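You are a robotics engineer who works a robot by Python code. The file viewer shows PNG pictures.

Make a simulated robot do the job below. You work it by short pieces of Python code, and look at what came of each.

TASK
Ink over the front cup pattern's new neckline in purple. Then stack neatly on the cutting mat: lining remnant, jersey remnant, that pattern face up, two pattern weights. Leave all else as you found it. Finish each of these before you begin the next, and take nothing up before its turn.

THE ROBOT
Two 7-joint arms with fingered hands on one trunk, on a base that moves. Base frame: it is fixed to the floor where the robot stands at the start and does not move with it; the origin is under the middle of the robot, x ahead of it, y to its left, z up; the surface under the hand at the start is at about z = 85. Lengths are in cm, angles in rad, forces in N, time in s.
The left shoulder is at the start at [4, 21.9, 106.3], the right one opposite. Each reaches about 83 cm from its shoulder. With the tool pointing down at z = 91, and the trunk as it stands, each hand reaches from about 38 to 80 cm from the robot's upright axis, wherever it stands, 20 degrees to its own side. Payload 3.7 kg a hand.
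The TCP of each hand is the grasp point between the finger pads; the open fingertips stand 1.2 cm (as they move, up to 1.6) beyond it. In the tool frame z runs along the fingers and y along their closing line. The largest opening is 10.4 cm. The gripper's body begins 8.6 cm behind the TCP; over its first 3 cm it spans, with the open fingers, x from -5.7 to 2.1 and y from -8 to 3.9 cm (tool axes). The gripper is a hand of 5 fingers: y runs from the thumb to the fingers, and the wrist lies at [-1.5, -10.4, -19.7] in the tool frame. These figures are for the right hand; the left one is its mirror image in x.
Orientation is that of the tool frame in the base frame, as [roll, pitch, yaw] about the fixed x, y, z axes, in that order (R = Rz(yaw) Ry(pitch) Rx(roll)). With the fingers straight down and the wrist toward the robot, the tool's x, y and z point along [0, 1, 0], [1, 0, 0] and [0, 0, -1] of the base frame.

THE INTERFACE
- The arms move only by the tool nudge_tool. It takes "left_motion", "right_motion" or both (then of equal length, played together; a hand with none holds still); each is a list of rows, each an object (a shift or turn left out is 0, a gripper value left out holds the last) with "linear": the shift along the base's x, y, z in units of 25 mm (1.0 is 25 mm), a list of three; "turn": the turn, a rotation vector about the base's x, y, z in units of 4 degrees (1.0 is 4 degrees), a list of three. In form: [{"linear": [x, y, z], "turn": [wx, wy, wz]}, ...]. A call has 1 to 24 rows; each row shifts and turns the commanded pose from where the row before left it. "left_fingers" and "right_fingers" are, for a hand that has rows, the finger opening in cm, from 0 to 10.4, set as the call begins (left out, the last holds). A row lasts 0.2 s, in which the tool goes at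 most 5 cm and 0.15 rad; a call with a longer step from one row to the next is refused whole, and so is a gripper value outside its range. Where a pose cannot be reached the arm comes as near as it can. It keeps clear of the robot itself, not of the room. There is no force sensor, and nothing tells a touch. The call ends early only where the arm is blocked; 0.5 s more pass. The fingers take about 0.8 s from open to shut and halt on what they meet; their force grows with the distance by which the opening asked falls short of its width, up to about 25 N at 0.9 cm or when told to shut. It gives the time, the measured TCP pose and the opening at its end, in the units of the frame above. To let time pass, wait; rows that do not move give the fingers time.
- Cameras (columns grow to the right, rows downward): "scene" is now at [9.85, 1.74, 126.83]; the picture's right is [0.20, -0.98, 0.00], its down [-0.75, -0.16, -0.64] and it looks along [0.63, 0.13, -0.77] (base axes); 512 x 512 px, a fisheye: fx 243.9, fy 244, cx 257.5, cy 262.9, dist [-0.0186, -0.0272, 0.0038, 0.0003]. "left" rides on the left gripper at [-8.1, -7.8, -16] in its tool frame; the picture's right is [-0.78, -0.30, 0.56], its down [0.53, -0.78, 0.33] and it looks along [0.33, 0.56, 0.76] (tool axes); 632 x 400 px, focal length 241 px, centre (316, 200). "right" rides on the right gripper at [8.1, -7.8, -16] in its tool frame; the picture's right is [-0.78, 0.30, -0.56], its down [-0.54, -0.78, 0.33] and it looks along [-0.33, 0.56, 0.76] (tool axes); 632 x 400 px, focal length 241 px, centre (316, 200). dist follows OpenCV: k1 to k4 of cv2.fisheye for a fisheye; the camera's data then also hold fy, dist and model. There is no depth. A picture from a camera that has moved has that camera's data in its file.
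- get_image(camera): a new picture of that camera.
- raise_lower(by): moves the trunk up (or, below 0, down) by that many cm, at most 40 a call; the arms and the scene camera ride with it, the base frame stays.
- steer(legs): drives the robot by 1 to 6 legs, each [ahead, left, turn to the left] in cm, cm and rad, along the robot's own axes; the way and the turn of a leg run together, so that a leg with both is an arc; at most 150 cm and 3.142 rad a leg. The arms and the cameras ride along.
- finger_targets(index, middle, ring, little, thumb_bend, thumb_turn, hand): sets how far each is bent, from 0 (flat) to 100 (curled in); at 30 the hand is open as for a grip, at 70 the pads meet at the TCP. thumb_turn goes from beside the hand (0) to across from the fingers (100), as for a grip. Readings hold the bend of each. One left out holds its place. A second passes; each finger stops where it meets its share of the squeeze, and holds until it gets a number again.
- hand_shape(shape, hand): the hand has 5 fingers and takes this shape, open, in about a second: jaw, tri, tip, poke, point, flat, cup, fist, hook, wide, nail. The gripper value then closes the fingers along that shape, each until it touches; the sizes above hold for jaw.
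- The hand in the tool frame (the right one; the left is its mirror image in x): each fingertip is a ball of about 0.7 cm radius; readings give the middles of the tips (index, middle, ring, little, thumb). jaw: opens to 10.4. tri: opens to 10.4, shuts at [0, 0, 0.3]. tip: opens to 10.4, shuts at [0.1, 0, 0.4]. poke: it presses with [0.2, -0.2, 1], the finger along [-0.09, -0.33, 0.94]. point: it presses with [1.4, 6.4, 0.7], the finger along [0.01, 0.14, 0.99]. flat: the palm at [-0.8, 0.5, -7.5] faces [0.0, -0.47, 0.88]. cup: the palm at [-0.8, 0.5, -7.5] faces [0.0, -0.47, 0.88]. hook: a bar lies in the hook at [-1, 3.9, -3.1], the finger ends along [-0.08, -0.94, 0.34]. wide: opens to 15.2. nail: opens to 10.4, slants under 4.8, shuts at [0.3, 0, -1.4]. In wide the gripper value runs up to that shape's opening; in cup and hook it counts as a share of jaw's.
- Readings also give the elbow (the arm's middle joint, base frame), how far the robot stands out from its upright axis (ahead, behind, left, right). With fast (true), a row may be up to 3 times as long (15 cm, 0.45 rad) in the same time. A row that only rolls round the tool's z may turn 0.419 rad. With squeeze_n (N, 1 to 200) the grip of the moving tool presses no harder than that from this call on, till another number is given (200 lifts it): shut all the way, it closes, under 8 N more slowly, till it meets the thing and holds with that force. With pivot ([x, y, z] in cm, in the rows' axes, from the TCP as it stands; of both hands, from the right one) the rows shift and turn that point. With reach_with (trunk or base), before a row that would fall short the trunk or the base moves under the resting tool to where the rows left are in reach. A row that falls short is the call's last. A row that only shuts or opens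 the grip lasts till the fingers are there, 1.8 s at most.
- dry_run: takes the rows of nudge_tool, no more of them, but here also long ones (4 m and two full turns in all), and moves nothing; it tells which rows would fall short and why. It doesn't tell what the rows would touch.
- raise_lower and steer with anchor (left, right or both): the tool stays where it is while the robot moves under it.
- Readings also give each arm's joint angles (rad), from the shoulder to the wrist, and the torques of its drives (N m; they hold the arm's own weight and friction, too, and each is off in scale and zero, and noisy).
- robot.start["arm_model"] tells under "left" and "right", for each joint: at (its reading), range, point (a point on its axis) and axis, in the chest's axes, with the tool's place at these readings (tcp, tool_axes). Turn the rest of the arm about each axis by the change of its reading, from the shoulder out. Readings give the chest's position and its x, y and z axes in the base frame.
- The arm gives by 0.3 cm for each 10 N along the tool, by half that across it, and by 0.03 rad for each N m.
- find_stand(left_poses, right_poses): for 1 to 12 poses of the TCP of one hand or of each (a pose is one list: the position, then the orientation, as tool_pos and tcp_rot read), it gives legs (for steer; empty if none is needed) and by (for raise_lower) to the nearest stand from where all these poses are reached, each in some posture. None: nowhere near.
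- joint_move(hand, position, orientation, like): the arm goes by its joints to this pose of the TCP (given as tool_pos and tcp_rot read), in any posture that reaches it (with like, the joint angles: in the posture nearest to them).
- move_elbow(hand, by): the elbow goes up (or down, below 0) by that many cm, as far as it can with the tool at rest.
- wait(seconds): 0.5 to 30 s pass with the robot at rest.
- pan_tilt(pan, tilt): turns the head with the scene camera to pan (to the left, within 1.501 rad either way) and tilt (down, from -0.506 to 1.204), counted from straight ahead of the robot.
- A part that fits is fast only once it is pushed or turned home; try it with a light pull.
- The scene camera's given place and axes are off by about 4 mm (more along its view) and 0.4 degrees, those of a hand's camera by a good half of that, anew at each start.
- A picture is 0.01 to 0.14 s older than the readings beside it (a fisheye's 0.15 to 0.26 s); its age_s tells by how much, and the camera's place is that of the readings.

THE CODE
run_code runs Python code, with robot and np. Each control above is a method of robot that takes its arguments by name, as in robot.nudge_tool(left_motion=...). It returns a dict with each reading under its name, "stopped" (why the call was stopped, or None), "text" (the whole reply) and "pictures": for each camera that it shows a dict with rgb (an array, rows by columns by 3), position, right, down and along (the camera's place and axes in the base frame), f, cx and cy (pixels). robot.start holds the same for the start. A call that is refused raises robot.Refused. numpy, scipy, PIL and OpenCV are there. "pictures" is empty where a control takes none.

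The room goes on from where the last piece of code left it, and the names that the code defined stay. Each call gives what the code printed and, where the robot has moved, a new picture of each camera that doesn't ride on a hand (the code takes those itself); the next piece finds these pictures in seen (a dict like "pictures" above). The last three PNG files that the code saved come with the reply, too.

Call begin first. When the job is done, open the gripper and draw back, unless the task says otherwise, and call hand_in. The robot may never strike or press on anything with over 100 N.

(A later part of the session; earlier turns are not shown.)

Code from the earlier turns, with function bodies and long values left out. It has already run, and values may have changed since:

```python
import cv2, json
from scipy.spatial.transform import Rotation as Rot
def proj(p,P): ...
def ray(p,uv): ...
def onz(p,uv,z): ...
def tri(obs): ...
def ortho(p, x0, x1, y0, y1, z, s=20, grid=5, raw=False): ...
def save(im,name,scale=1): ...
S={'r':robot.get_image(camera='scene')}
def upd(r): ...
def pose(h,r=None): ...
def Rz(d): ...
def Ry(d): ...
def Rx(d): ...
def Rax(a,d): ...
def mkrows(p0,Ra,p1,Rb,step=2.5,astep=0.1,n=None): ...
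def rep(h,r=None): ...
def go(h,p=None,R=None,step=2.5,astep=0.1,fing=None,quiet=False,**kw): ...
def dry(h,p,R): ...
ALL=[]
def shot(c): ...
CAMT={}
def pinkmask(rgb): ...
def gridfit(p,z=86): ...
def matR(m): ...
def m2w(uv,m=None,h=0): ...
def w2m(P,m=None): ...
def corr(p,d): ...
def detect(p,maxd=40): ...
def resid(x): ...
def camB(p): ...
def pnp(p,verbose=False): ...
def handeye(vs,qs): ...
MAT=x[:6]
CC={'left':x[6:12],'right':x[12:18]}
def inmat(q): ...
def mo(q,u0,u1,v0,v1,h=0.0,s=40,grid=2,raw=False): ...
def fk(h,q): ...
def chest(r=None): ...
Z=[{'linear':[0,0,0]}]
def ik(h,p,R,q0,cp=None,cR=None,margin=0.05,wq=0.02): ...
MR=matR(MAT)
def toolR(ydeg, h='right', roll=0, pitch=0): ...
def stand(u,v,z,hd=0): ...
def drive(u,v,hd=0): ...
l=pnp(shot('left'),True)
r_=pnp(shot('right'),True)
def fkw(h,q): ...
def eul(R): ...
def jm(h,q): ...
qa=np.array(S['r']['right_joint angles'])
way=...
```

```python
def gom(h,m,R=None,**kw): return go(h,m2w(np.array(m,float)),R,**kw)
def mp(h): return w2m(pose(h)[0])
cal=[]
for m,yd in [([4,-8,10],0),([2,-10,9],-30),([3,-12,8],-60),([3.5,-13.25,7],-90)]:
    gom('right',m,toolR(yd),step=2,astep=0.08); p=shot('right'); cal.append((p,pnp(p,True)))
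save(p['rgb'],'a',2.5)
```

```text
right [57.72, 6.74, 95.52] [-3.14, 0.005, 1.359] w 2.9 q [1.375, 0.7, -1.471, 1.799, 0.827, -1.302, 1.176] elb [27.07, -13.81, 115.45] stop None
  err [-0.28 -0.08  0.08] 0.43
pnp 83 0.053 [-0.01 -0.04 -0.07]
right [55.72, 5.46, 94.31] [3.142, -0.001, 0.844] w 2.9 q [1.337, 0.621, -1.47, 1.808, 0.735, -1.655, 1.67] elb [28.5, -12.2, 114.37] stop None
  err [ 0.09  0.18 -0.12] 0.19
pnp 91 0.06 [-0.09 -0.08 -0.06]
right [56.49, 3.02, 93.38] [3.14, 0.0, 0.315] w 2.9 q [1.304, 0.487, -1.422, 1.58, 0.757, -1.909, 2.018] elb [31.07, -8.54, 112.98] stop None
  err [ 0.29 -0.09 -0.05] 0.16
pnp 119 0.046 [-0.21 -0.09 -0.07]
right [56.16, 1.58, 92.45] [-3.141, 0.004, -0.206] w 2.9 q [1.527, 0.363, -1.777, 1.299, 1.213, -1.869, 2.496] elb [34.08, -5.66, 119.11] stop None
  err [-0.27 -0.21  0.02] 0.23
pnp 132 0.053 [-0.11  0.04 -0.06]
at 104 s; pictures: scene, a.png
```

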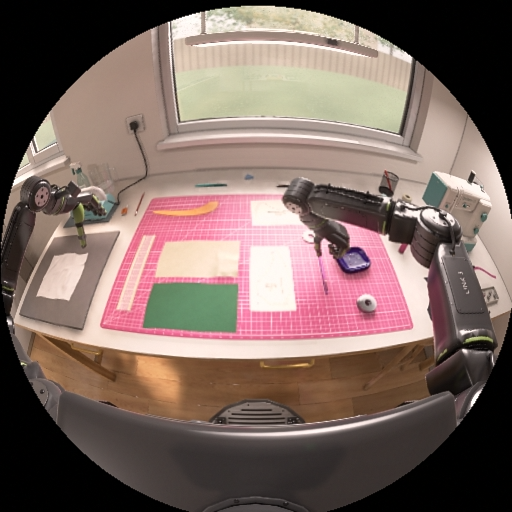

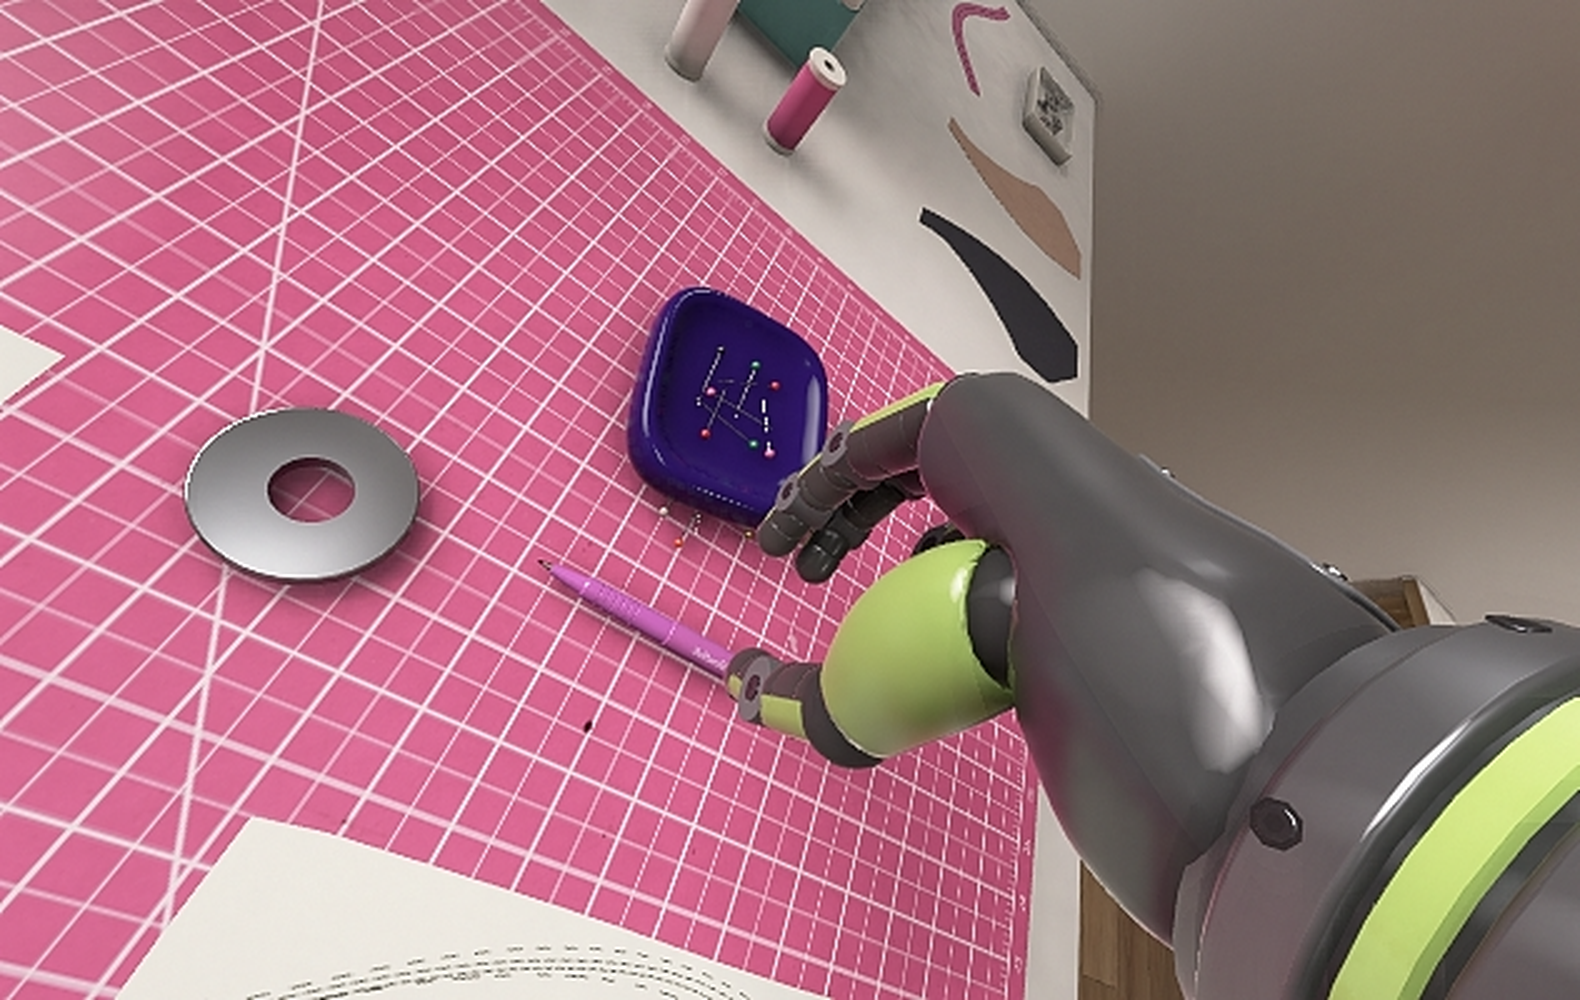

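```python
def nud(h,d,n=1,turn=None,fing=None,**kw):
    d=MR@np.array(d,float); row={'linear':(d/n/2.5).tolist()}
    if turn is not None: row['turn']=((MR@np.array(turn,float))/n/4).tolist()
    a={h+'_motion':[row]*n}; a.update(kw)
    if fing is not None: a[h+'_fingers']=fing
    r=upd(robot.nudge_tool(**a))
    if r['stopped']: print('STOP',r['stopped'])
    return r
def tips(h):
    p,R=pose(h); return w2m(np.array(S['r'][h+'_fingertips'])@R.T+p)
def vt(h,q):
    # tool pose in the mat frame from a grid-fixed picture
    B=camB(q)@Rot.from_rotvec(CC[h][3:]).as_matrix().T; c=q['position']-B@CC[h][:3]
    Rt=B@CT[h][1].T; return w2m(c-Rt@CT[h][0]),MR.T@Rt
CT={}
for h in ['left','right']:
    ts=[];Bs=[]
    for p in ALL:
        if p['cam']==h:
            pp,R=pose(h,p['r']); ts.append(R.T@(p['position']-pp)); Bs.append(R.T@camB(p))
    CT[h]=(np.mean(ts,0),Rot.from_matrix(Bs).mean().as_matrix()); print(h,CT[h][0],np.std(ts,0))
gom('right',[3.0,-13.25,2.5],toolR(-90),step=1)
gom('right',[3.0,-13.25,1.8],toolR(-90),step=0.5)
q=pnp(shot('right'),True); print(vt('right',q)); print(np.round(tips('right'),2))
```

```text
left [ -8.05367136  -7.79589175 -15.91757969] [0.0767495  0.08761068 0.0508922 ]
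right [  7.87098756  -7.75118424 -15.92791015] [0.12480576 0.06725908 0.08448202]
right [55.98, 2.08, 87.98] [3.141, -0.003, -0.204] w 2.9 q [1.457, 0.337, -1.817, 1.26, 1.178, -1.796, 2.529] elb [34.2, -4.71, 116.72] stop None
  err [0.03 0.19 0.05] 0.22
right [56.08, 1.78, 87.02] [3.141, -0.003, -0.204] w 2.9 q [1.443, 0.333, -1.82, 1.244, 1.168, -1.78, 2.524] elb [34.1, -4.59, 116.46] stop None
  err [ 0.13 -0.11 -0.21] 0.22
pnp 89 0.054 [-0.16  0.02 -0.1 ]
(array([  3.12290093, -13.45023893,   1.70203505]), array([[ 9.99994187e-01,  1.93290122e-03,  2.80904614e-03],
       [ 1.93348349e-03, -9.99998110e-01, -2.04583752e-04],
       [ 2.80864539e-03,  2.10013807e-04, -9.99996034e-01]]))
[[  4.   -15.54   1.18]
 [  2.29 -15.5    1.14]
 [  0.62 -12.63   7.05]
 [ -0.68 -12.55   7.71]
 [  3.14 -10.98   1.26]]
at 107 s; pictures: scene
```

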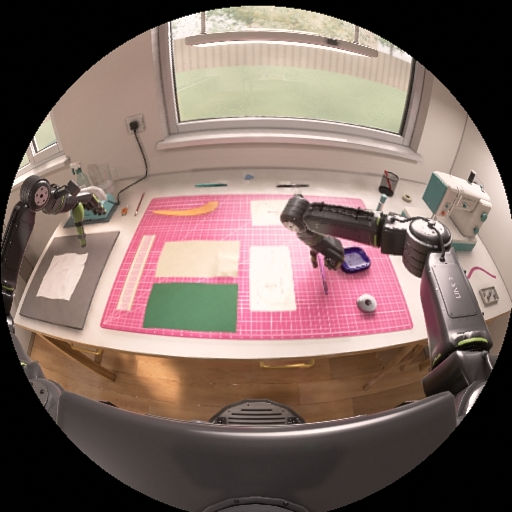

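```python
def vpose(h,pr=True):
    q=pnp(shot(h)); S['q'+h]=q; p,R=vt(h,q)
    if pr: print('vis',np.round(p,3),'n',q['n'],'read',np.round(mp(h),2),'rot',np.round(Rot.from_matrix(R@(MR.T@pose(h)[1]).T).as_rotvec(degrees=True),2))
    return p,R
nud('right',[-0.1,0.2,-0.1],fing=2.2); vpose('right')
for i in range(6):
    r=nud('right',[0,0,-0.1]); p,R=vpose('right'); print('    ',np.round(R[2],4),[r['right_fingertips'][k] for k in (0,1,4)],r['right_joint torques'][:4])
save(S['qright']['rgb'],'a',2.5)
```

```text
vis [  2.974 -13.334   1.6  ] n 86 read [  2.98 -13.21   1.67] rot [ 0.    0.   -0.04]
vis [  2.969 -13.33    1.503] n 90 read [  3.01 -13.27   1.45] rot [ 0.02  0.01 -0.04]
     [ 2.6e-03  2.0e-04 -1.0e+00] [[0.85, 1.78, 0.48], [-0.89, 1.72, 0.35], [-0.03, -1.97, 0.35]] [13.2, -0.66, 4.81, -1.53]
vis [  2.986 -13.226   1.504] n 87 read [  3.02 -13.07   1.49] rot [ 0.02 -0.   -0.03]
     [ 2.8e-03  3.0e-04 -1.0e+00] [[0.85, 1.78, 0.48], [-0.89, 1.72, 0.35], [-0.03, -1.97, 0.35]] [13.17, -0.58, 5.02, -1.42]
vis [  2.938 -13.225   1.349] n 88 read [  2.94 -13.13   1.37] rot [ 0.02  0.01 -0.05]
     [ 2.6e-03  3.0e-04 -1.0e+00] [[0.85, 1.78, 0.48], [-0.89, 1.72, 0.35], [-0.03, -1.97, 0.35]] [13.51, -0.54, 4.78, -1.64]
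vis [  2.94  -13.232   1.234] n 72 read [  2.98 -13.12   1.32] rot [-0.    0.01 -0.05]
     [ 2.5e-03  7.0e-04 -1.0e+00] [[0.85, 1.78, 0.48], [-0.89, 1.72, 0.35], [-0.03, -1.97, 0.35]] [12.95, -0.67, 4.88, -1.56]
vis [  2.954 -13.24    1.131] n 85 read [  2.96 -13.18   1.08] rot [ 0.01  0.01 -0.06]
     [ 2.7e-03  5.0e-04 -1.0e+00] [[0.85, 1.78, 0.48], [-0.89, 1.72, 0.35], [-0.03, -1.97, 0.35]] [12.67, -0.79, 4.75, -1.33]
vis [  2.969 -13.15    1.059] n 78 read [  3.05 -13.02   1.06] rot [-0.01 -0.01  0.05]
     [ 3.e-03  8.e-04 -1.e+00] [[0.85, 1.78, 0.48], [-0.89, 1.72, 0.35], [-0.03, -1.97, 0.35]] [13.35, -0.35, 4.62, -1.99]
at 110 s; pictures: scene, a.png
```

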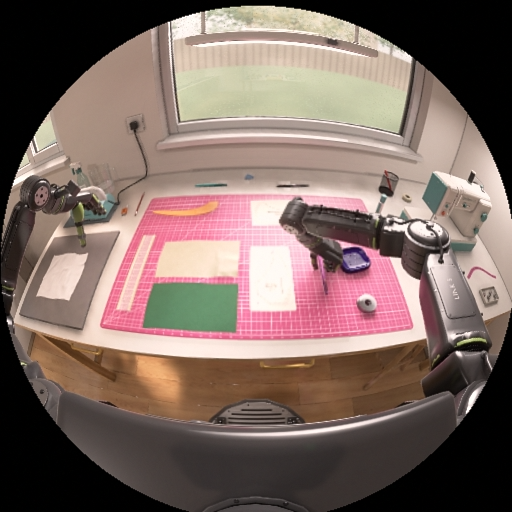

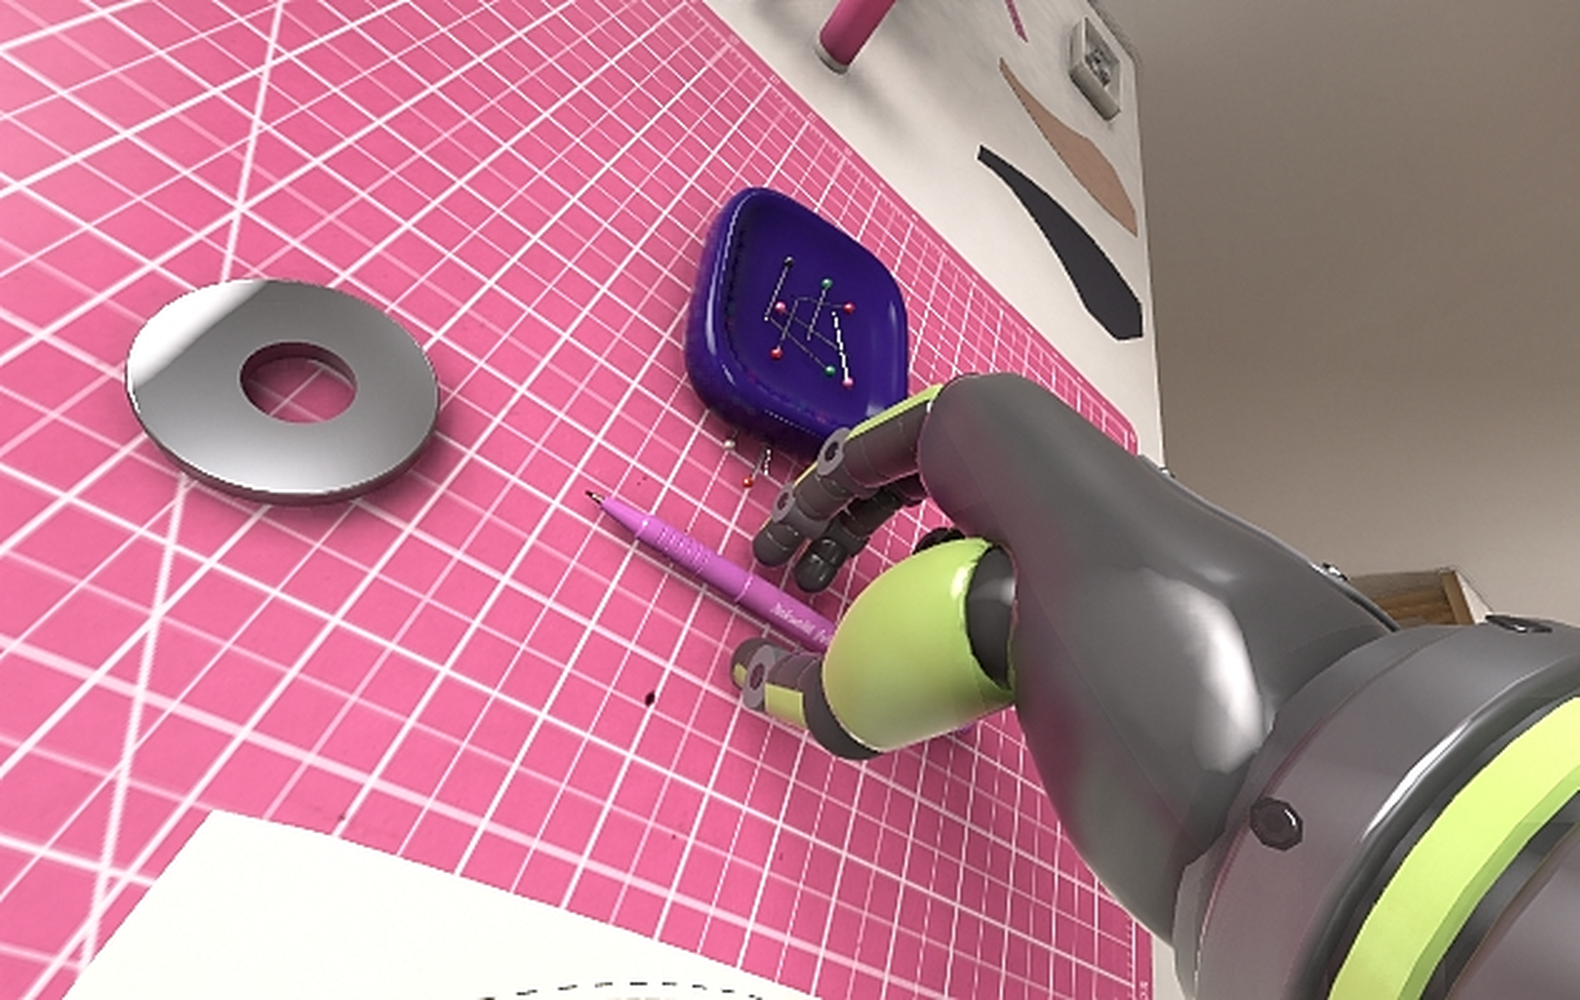

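```python
for i in range(3):
    r=nud('right',[0,-0.02,-0.1]); p,R=vpose('right'); print('    ',np.round(R[2],4),[r['right_fingertips'][k] for k in (0,1,4)],r['right_joint torques'])
```

```text
vis [  2.968 -13.139   1.06 ] n 85 read [  3.04 -13.01   1.06] rot [ 0.03 -0.02 -0.05]
     [ 3.1e-03  1.0e-04 -1.0e+00] [[0.85, 1.78, 0.48], [-0.89, 1.72, 0.35], [-0.03, -1.97, 0.35]] [11.88, -0.27, 4.39, -1.66, -0.69, -0.44, -0.1]
vis [  2.976 -13.185   1.047] n 72 read [  3.05 -13.04   1.05] rot [ 0.03  0.03 -0.02]
     [ 0.0042 -0.0011 -1.    ] [[0.9, 1.82, 0.39], [-0.89, 1.72, 0.35], [-0.03, -1.97, 0.35]] [11.81, 0.36, 3.98, -1.47, -0.44, -0.4, -0.12]
vis [  2.992 -13.173   1.053] n 86 read [  3.07 -13.03   1.06] rot [ 0.1   0.03 -0.02]
     [ 0.0043 -0.0022 -1.    ] [[0.9, 1.82, 0.39], [-0.89, 1.72, 0.35], [-0.03, -1.97, 0.35]] [11.75, 0.43, 4.17, -1.11, -0.45, -0.45, -0.1]
at 112 s; pictures: scene
```

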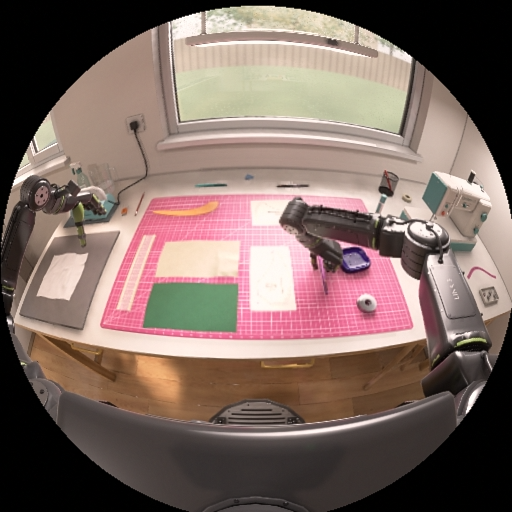

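```python
nud('right',[0,-0.05,0.22]); vpose('right')
r=nud('right',[0,0,0],n=1,fing=0,squeeze_n=7); r=nud('right',[0,0,0],n=4)
print(r['right_grip_width'],r['right_fingertips']); vpose('right'); a1=S['qright']
r=nud('right',[0,0,2.0],n=5)
print(r['right_grip_width'],r['right_fingertips']); vpose('right'); a2=S['qright']
save(np.hstack([a1['rgb'][160:330,210:400],a2['rgb'][160:330,210:400]]),'a',4.5)
```

```text
vis [  2.944 -13.304   1.068] n 86 read [  2.92 -13.2    1.17] rot [ 0.06  0.02 -0.04]
0.6 [[0.91, 0.92, 0.36], [-0.88, 0.96, 0.38], [-2.47, -0.58, -6.46], [-3.67, -0.67, -6.92], [-0.02, -1.15, 0.3]]
vis [  2.936 -13.33    1.079] n 85 read [  2.92 -13.22   1.18] rot [ 0.01  0.01 -0.04]
0.6 [[0.91, 0.92, 0.36], [-0.88, 0.96, 0.38], [-2.47, -0.42, -6.55], [-3.69, -0.59, -7.13], [-0.02, -1.15, 0.3]]
vis [  2.846 -13.423   2.937] n 102 read [  2.85 -13.29   2.95] rot [ 0.04 -0.03 -0.05]
at 116 s; pictures: scene, a.png
```

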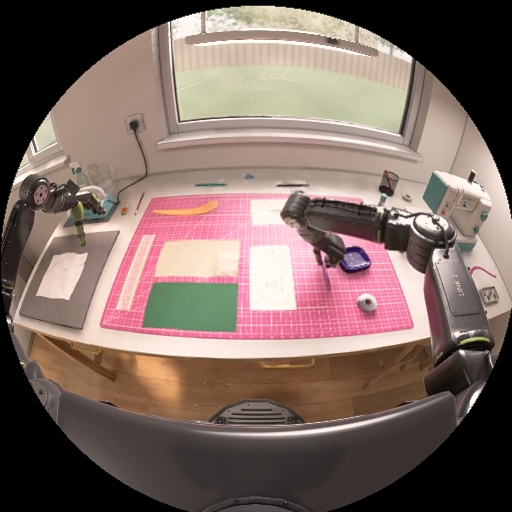

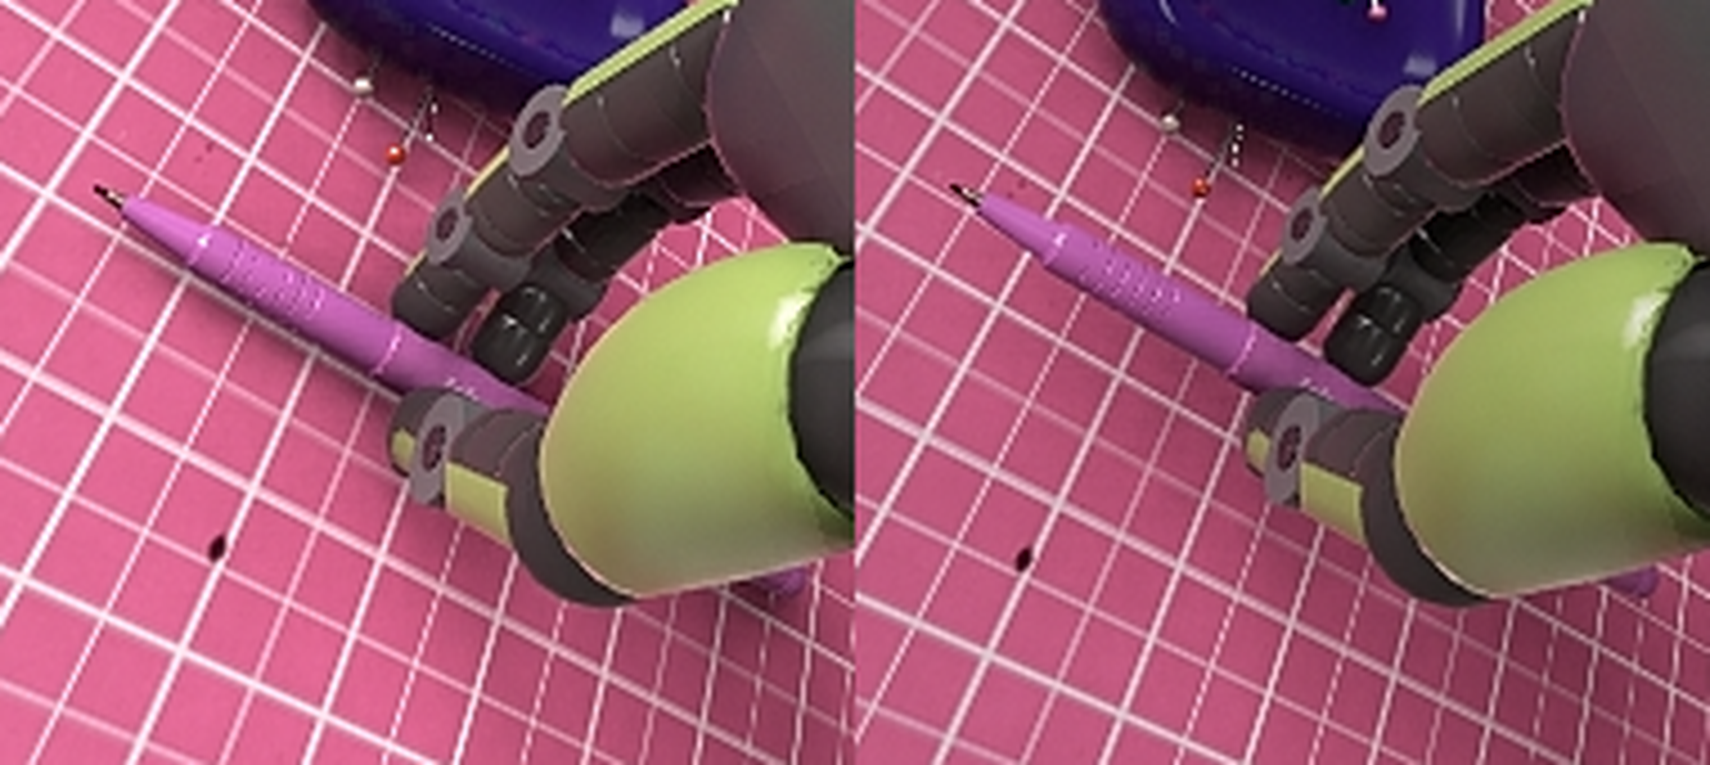

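```python
def nibpx(p,guess=(231.5,202),ax=None):
    # darkest end of the nib near the guess
    g=p['rgb'].astype(np.float32); x0,y0=int(guess[0])-8,int(guess[1])-8
    return g[y0:y0+17,x0:x0+17]
nud('right',[0,0.1,-1.2],n=3)
ims=[]
for sq in [7,10,13,13]:
    r=nud('right',[0,0,0],n=6,fing=0,squeeze_n=sq); upd(robot.wait(seconds=2))
    print(r['right_grip_width'],[r['right_fingertips'][k] for k in (0,1,4)]); vpose('right'); ims.append(S['qright']['rgb'][185:300,220:400])
save(np.vstack([np.hstack(ims[:2]),np.hstack(ims[2:])]),'a',4.5)
```

```text
0.57 [[0.91, 0.92, 0.36], [-0.88, 0.96, 0.38], [-0.02, -1.15, 0.3]]
vis [  2.884 -13.263   1.747] n 93 read [  2.88 -13.21   1.8 ] rot [ 0.02  0.01 -0.05]
0.52 [[0.91, 0.92, 0.36], [-0.79, 0.89, 0.44], [-0.02, -1.15, 0.3]]
vis [  2.884 -13.264   1.747] n 89 read [  2.88 -13.21   1.8 ] rot [ 0.02  0.   -0.05]
0.38 [[0.87, 0.72, 0.34], [-0.79, 0.89, 0.44], [0.04, -1.1, 0.3]]
vis [  2.884 -13.264   1.747] n 92 read [  2.88 -13.21   1.8 ] rot [ 0.02  0.01 -0.05]
0.38 [[0.87, 0.72, 0.34], [-0.79, 0.89, 0.44], [0.04, -1.1, 0.3]]
vis [  2.884 -13.263   1.746] n 92 read [  2.88 -13.21   1.8 ] rot [ 0.02  0.   -0.05]
at 130 s; pictures: scene, a.png
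```

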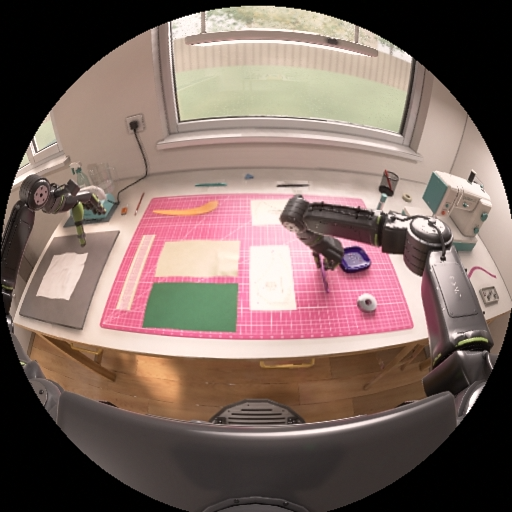

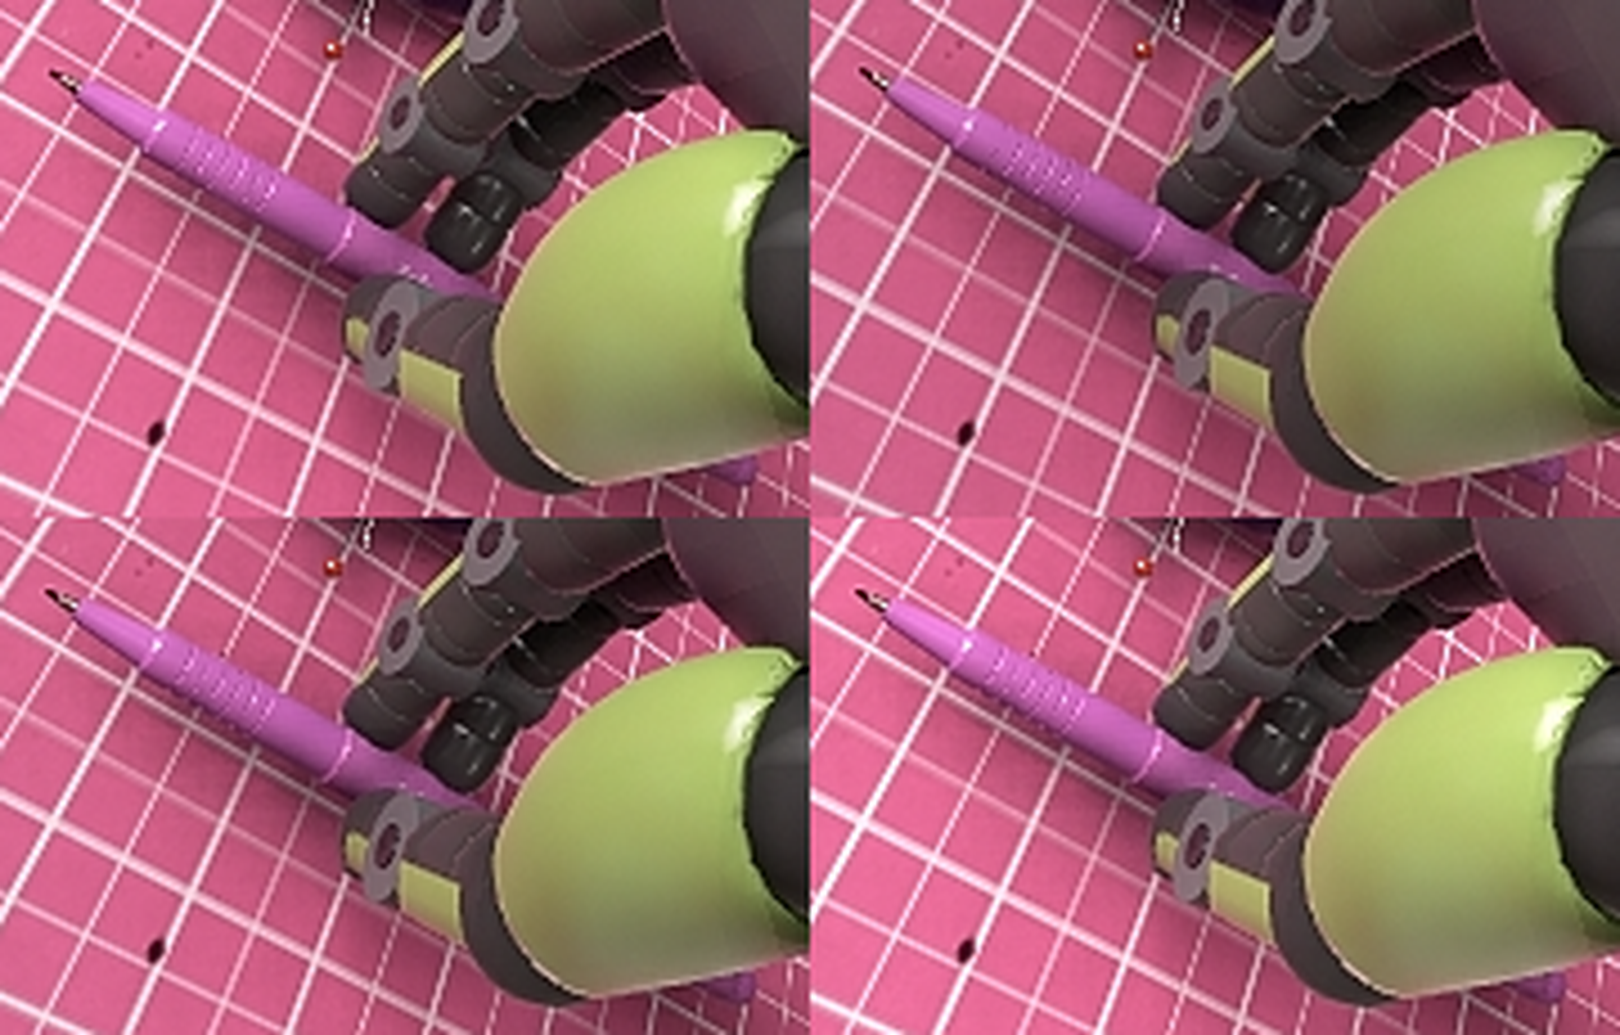

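```python
def intool(p,h):
    q=corr(p,CC[h]); B=CT[h][1]@Rot.from_rotvec(CC[h][3:]).as_matrix(); c=CT[h][0]+CT[h][1]@CC[h][:3]
    t=dict(p); t['position']=c; t['right'],t['down'],t['along']=B.T; return t
def sideview(p,h,x,s=60,y=(-5,6),z=(-8,2)):
    t=intool(p,h); Y=np.arange(y[0],y[1],1/s); Zz=np.arange(z[0],z[1],1/s); YY,ZZ=np.meshgrid(Y,Zz)
    uv=proj(t,np.stack([np.full_like(YY,x),YY,ZZ],-1)).astype(np.float32)
    im=cv2.remap(p['rgb'],uv[...,0],uv[...,1],cv2.INTER_CUBIC)
    for a in range(y[0],y[1]):
        for b in range(z[0],z[1]):
            cv2.drawMarker(im,(int((a-y[0])*s),int((b-z[0])*s)),(0,255,255) if (a or b) else (255,255,0),cv2.MARKER_CROSS,8,1)
    return im
pp=S['qright']
save(np.hstack([sideview(pp,'right',1.6),sideview(pp,'right',0.85),sideview(pp,'right',0.0)]),'a')
nud('right',[0.05,0,-0.4],n=2); vpose('right')
nud('right',[0,0,-0.15],n=1); vpose('right')
```

```text
vis [  3.062 -13.178   1.394] n 88 read [  3.02 -13.01   1.4 ] rot [-0.01  0.03 -0.05]
vis [  3.064 -13.188   1.186] n 87 read [  3.18 -12.97   1.25] rot [0.   0.03 0.05]
at 131 s; pictures: scene, a.png
```

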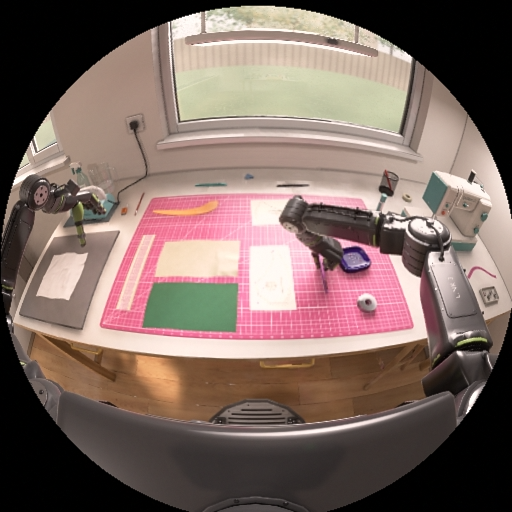

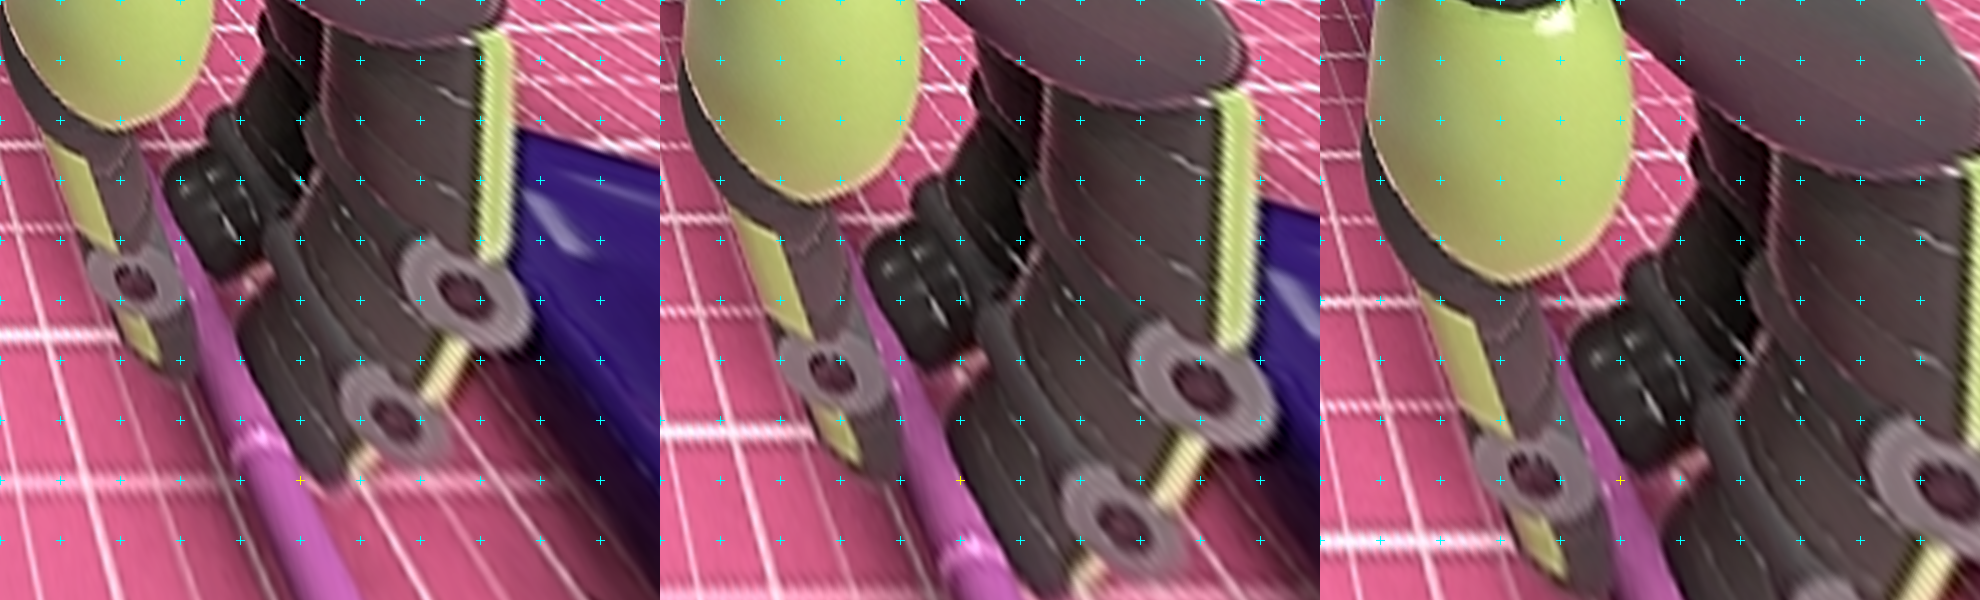

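```python
ims=[S['qright']['rgb'][185:300,220:400]]
r=S['r']; print(r['right_grip_width'],[r['right_fingertips'][k] for k in (0,1,4)],r['right_joint torques'])
for i in range(3):
    r=nud('right',[0,0,-0.15],n=2); vpose('right'); ims.append(S['qright']['rgb'][185:300,220:400])
    print(r['right_grip_width'],[r['right_fingertips'][k] for k in (0,1,4)],r['right_joint torques'])
save(np.vstack([np.hstack(ims[:2]),np.hstack(ims[2:])]),'a',4.5)
```

```text
0.38 [[0.87, 0.72, 0.34], [-0.79, 0.89, 0.44], [0.04, -1.1, 0.3]] [13.66, -0.81, 4.87, -1.81, -0.68, -0.58, -0.11]
vis [  3.002 -13.315   1.115] n 87 read [  2.88 -13.12   1.09] rot [-0.   -0.01 -0.05]
0.38 [[0.87, 0.72, 0.34], [-0.79, 0.89, 0.44], [0.01, -1.07, 0.35]] [12.74, -0.15, 4.67, -1.28, -0.56, -0.53, -0.15]
vis [  2.987 -13.315   1.085] n 87 read [  2.87 -13.13   1.06] rot [-0.   -0.01 -0.06]
0.38 [[0.87, 0.72, 0.34], [-0.84, 0.91, 0.4], [0.01, -1.07, 0.35]] [11.06, 0.1, 3.84, -1.02, 0.01, -0.52, -0.16]
vis [  2.997 -13.289   1.073] n 87 read [  2.88 -13.1    1.04] rot [-0.02  0.25 -0.02]
0.38 [[0.87, 0.72, 0.34], [-0.84, 0.91, 0.4], [0.01, -1.07, 0.35]] [10.63, -0.71, 3.97, -0.45, 0.37, -0.24, -0.16]
at 133 s; pictures: scene, a.png
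```

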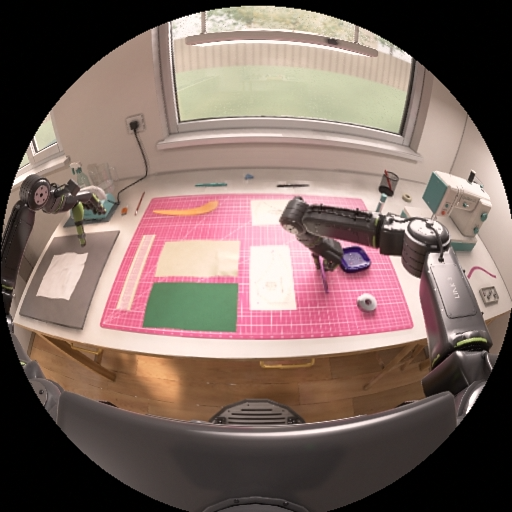

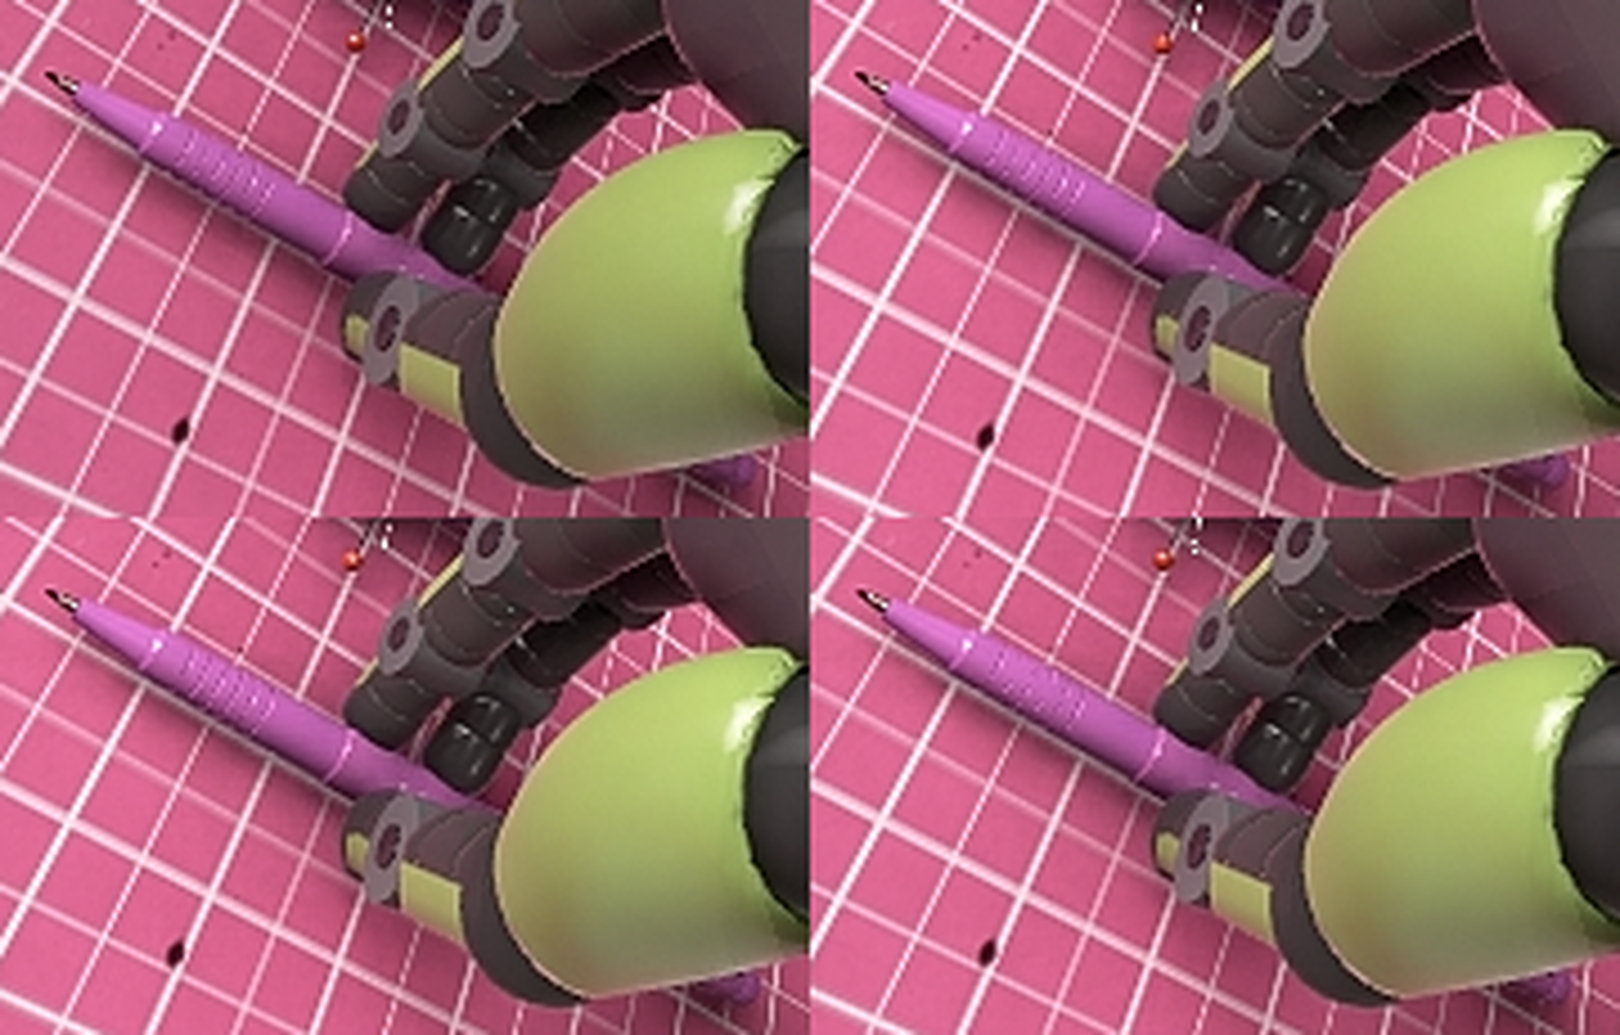

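```python
q=S['qright']; im=q['rgb'][192:212,222:252]; save(cv2.resize(im,None,fx=30,fy=30,interpolation=cv2.INTER_CUBIC),'a')
p,R=vt('right',q)
nib_m=onz(inmat(q),np.array([230.0,201.0]),0.55); print(nib_m, R.T@(nib_m-p))
NIB=R.T@(nib_m-p)
nud('right',[0,0,1.5],n=3); nud('right',[0,0,10],n=6); vpose('right')
print(S['r']['right_grip_width'])
save(S['qright']['rgb'][150:330,200:420],'b',5)
```

```text
[  9.74271257 -12.93473591   0.55      ] [ 6.74282889 -0.35533312  0.55871771]
vis [  2.972 -13.133  12.279] n 127 read [  2.99 -13.04  12.3 ] rot [ 0.01  0.06 -0.03]
0.38
at 136 s; pictures: scene, a.png, b.png
```

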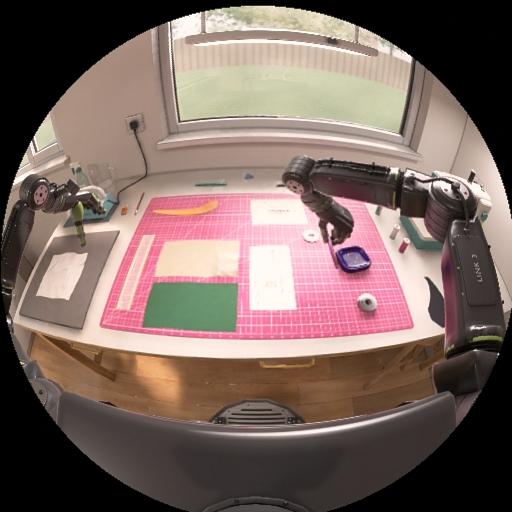

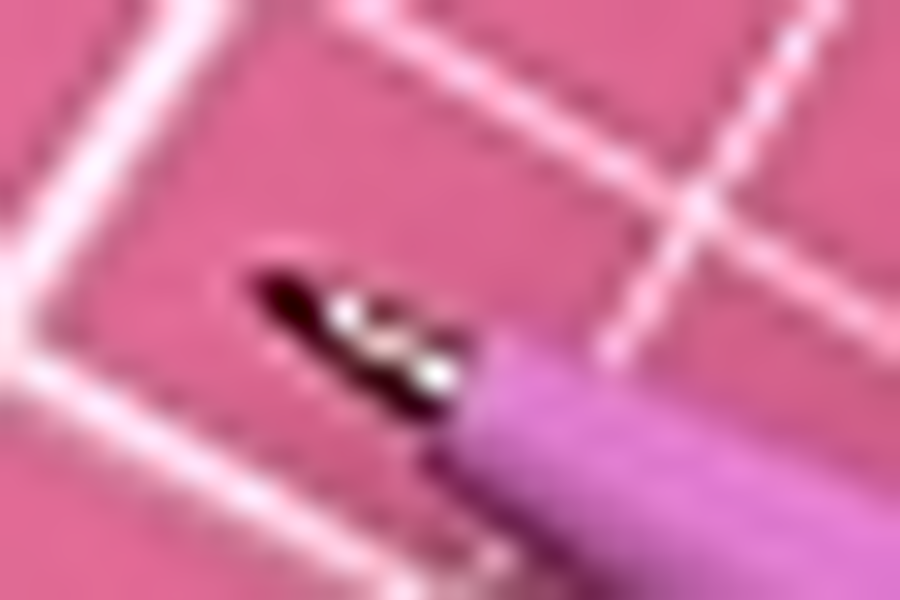

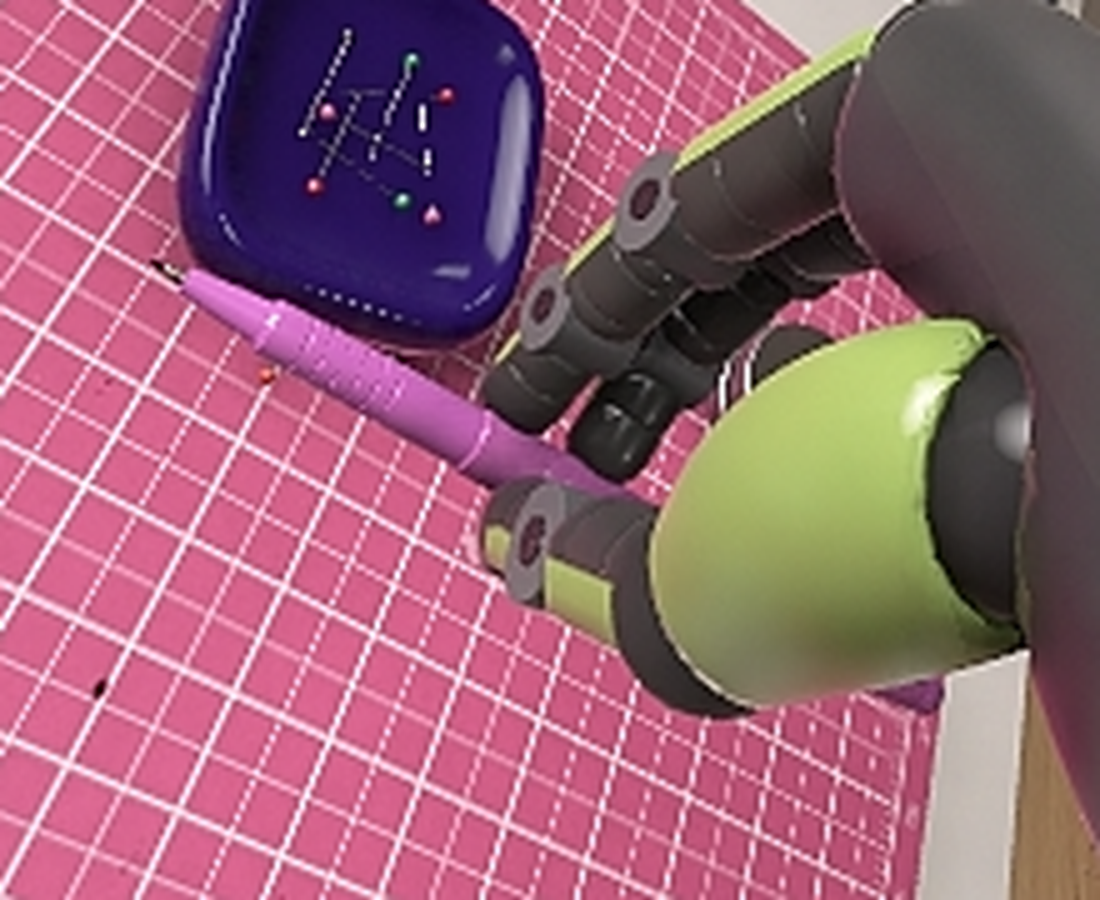

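```python
def nibgo(m,R,**kw): return go('right',m2w(np.array(m,float))-R@NIB,R,**kw)
gom('right',[0,-8,14],toolR(-45),step=1.5,astep=0.07)
gom('right',[0,-3,14],toolR(0,roll=10),step=1.5,astep=0.07)
gom('right',[0,0,14],toolR(35,roll=30),step=1.5,astep=0.07)
RW=toolR(65,roll=55)
nibgo([-2,3,6],RW,step=1.5,astep=0.07)
vpose('right'); save(S['qright']['rgb'],'a',2.5); print(S['r']['right_grip_width'])
```

```text
right [54.01, 7.62, 99.37] [3.14, 0.005, 0.575] w 0.38 q [1.859, 0.454, -1.976, 1.803, 1.208, -1.588, 2.142] elb [31.81, -7.85, 128.23] stop None
  err [-0.07 -0.02 -0.06] 0.38
right [55.12, 12.34, 99.67] [-3.139, 0.174, 1.367] w 0.41 q [1.897, 0.452, -1.997, 1.878, 1.084, -1.288, 1.492] elb [31.21, -7.78, 128.79] stop None
  err [ 0.01 -0.2   0.24] 0.19
right [55.86, 15.45, 99.52] [3.141, 0.518, 1.975] w 0.33 q [1.957, 0.351, -2.11, 1.955, 0.881, -1.136, 1.093] elb [32.49, -5.1, 130.56] stop None
  err [ 0.14 -0.02  0.08] 0.32
right [57.2, 17.16, 97.14] [3.138, 0.965, 2.495] w 0.33 q [1.829, 0.353, -2.234, 2.065, 0.237, -1.129, 0.894] elb [33.59, -5.55, 126.36] stop None
  err [-0.12  0.1  -0.14] 0.32
vis [ 1.158  1.944 11.607] n 42 read [ 1.1   1.95 11.7 ] rot [ 0.01 -0.06 -0.04]
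0.33
at 147 s; pictures: scene, a.png
```

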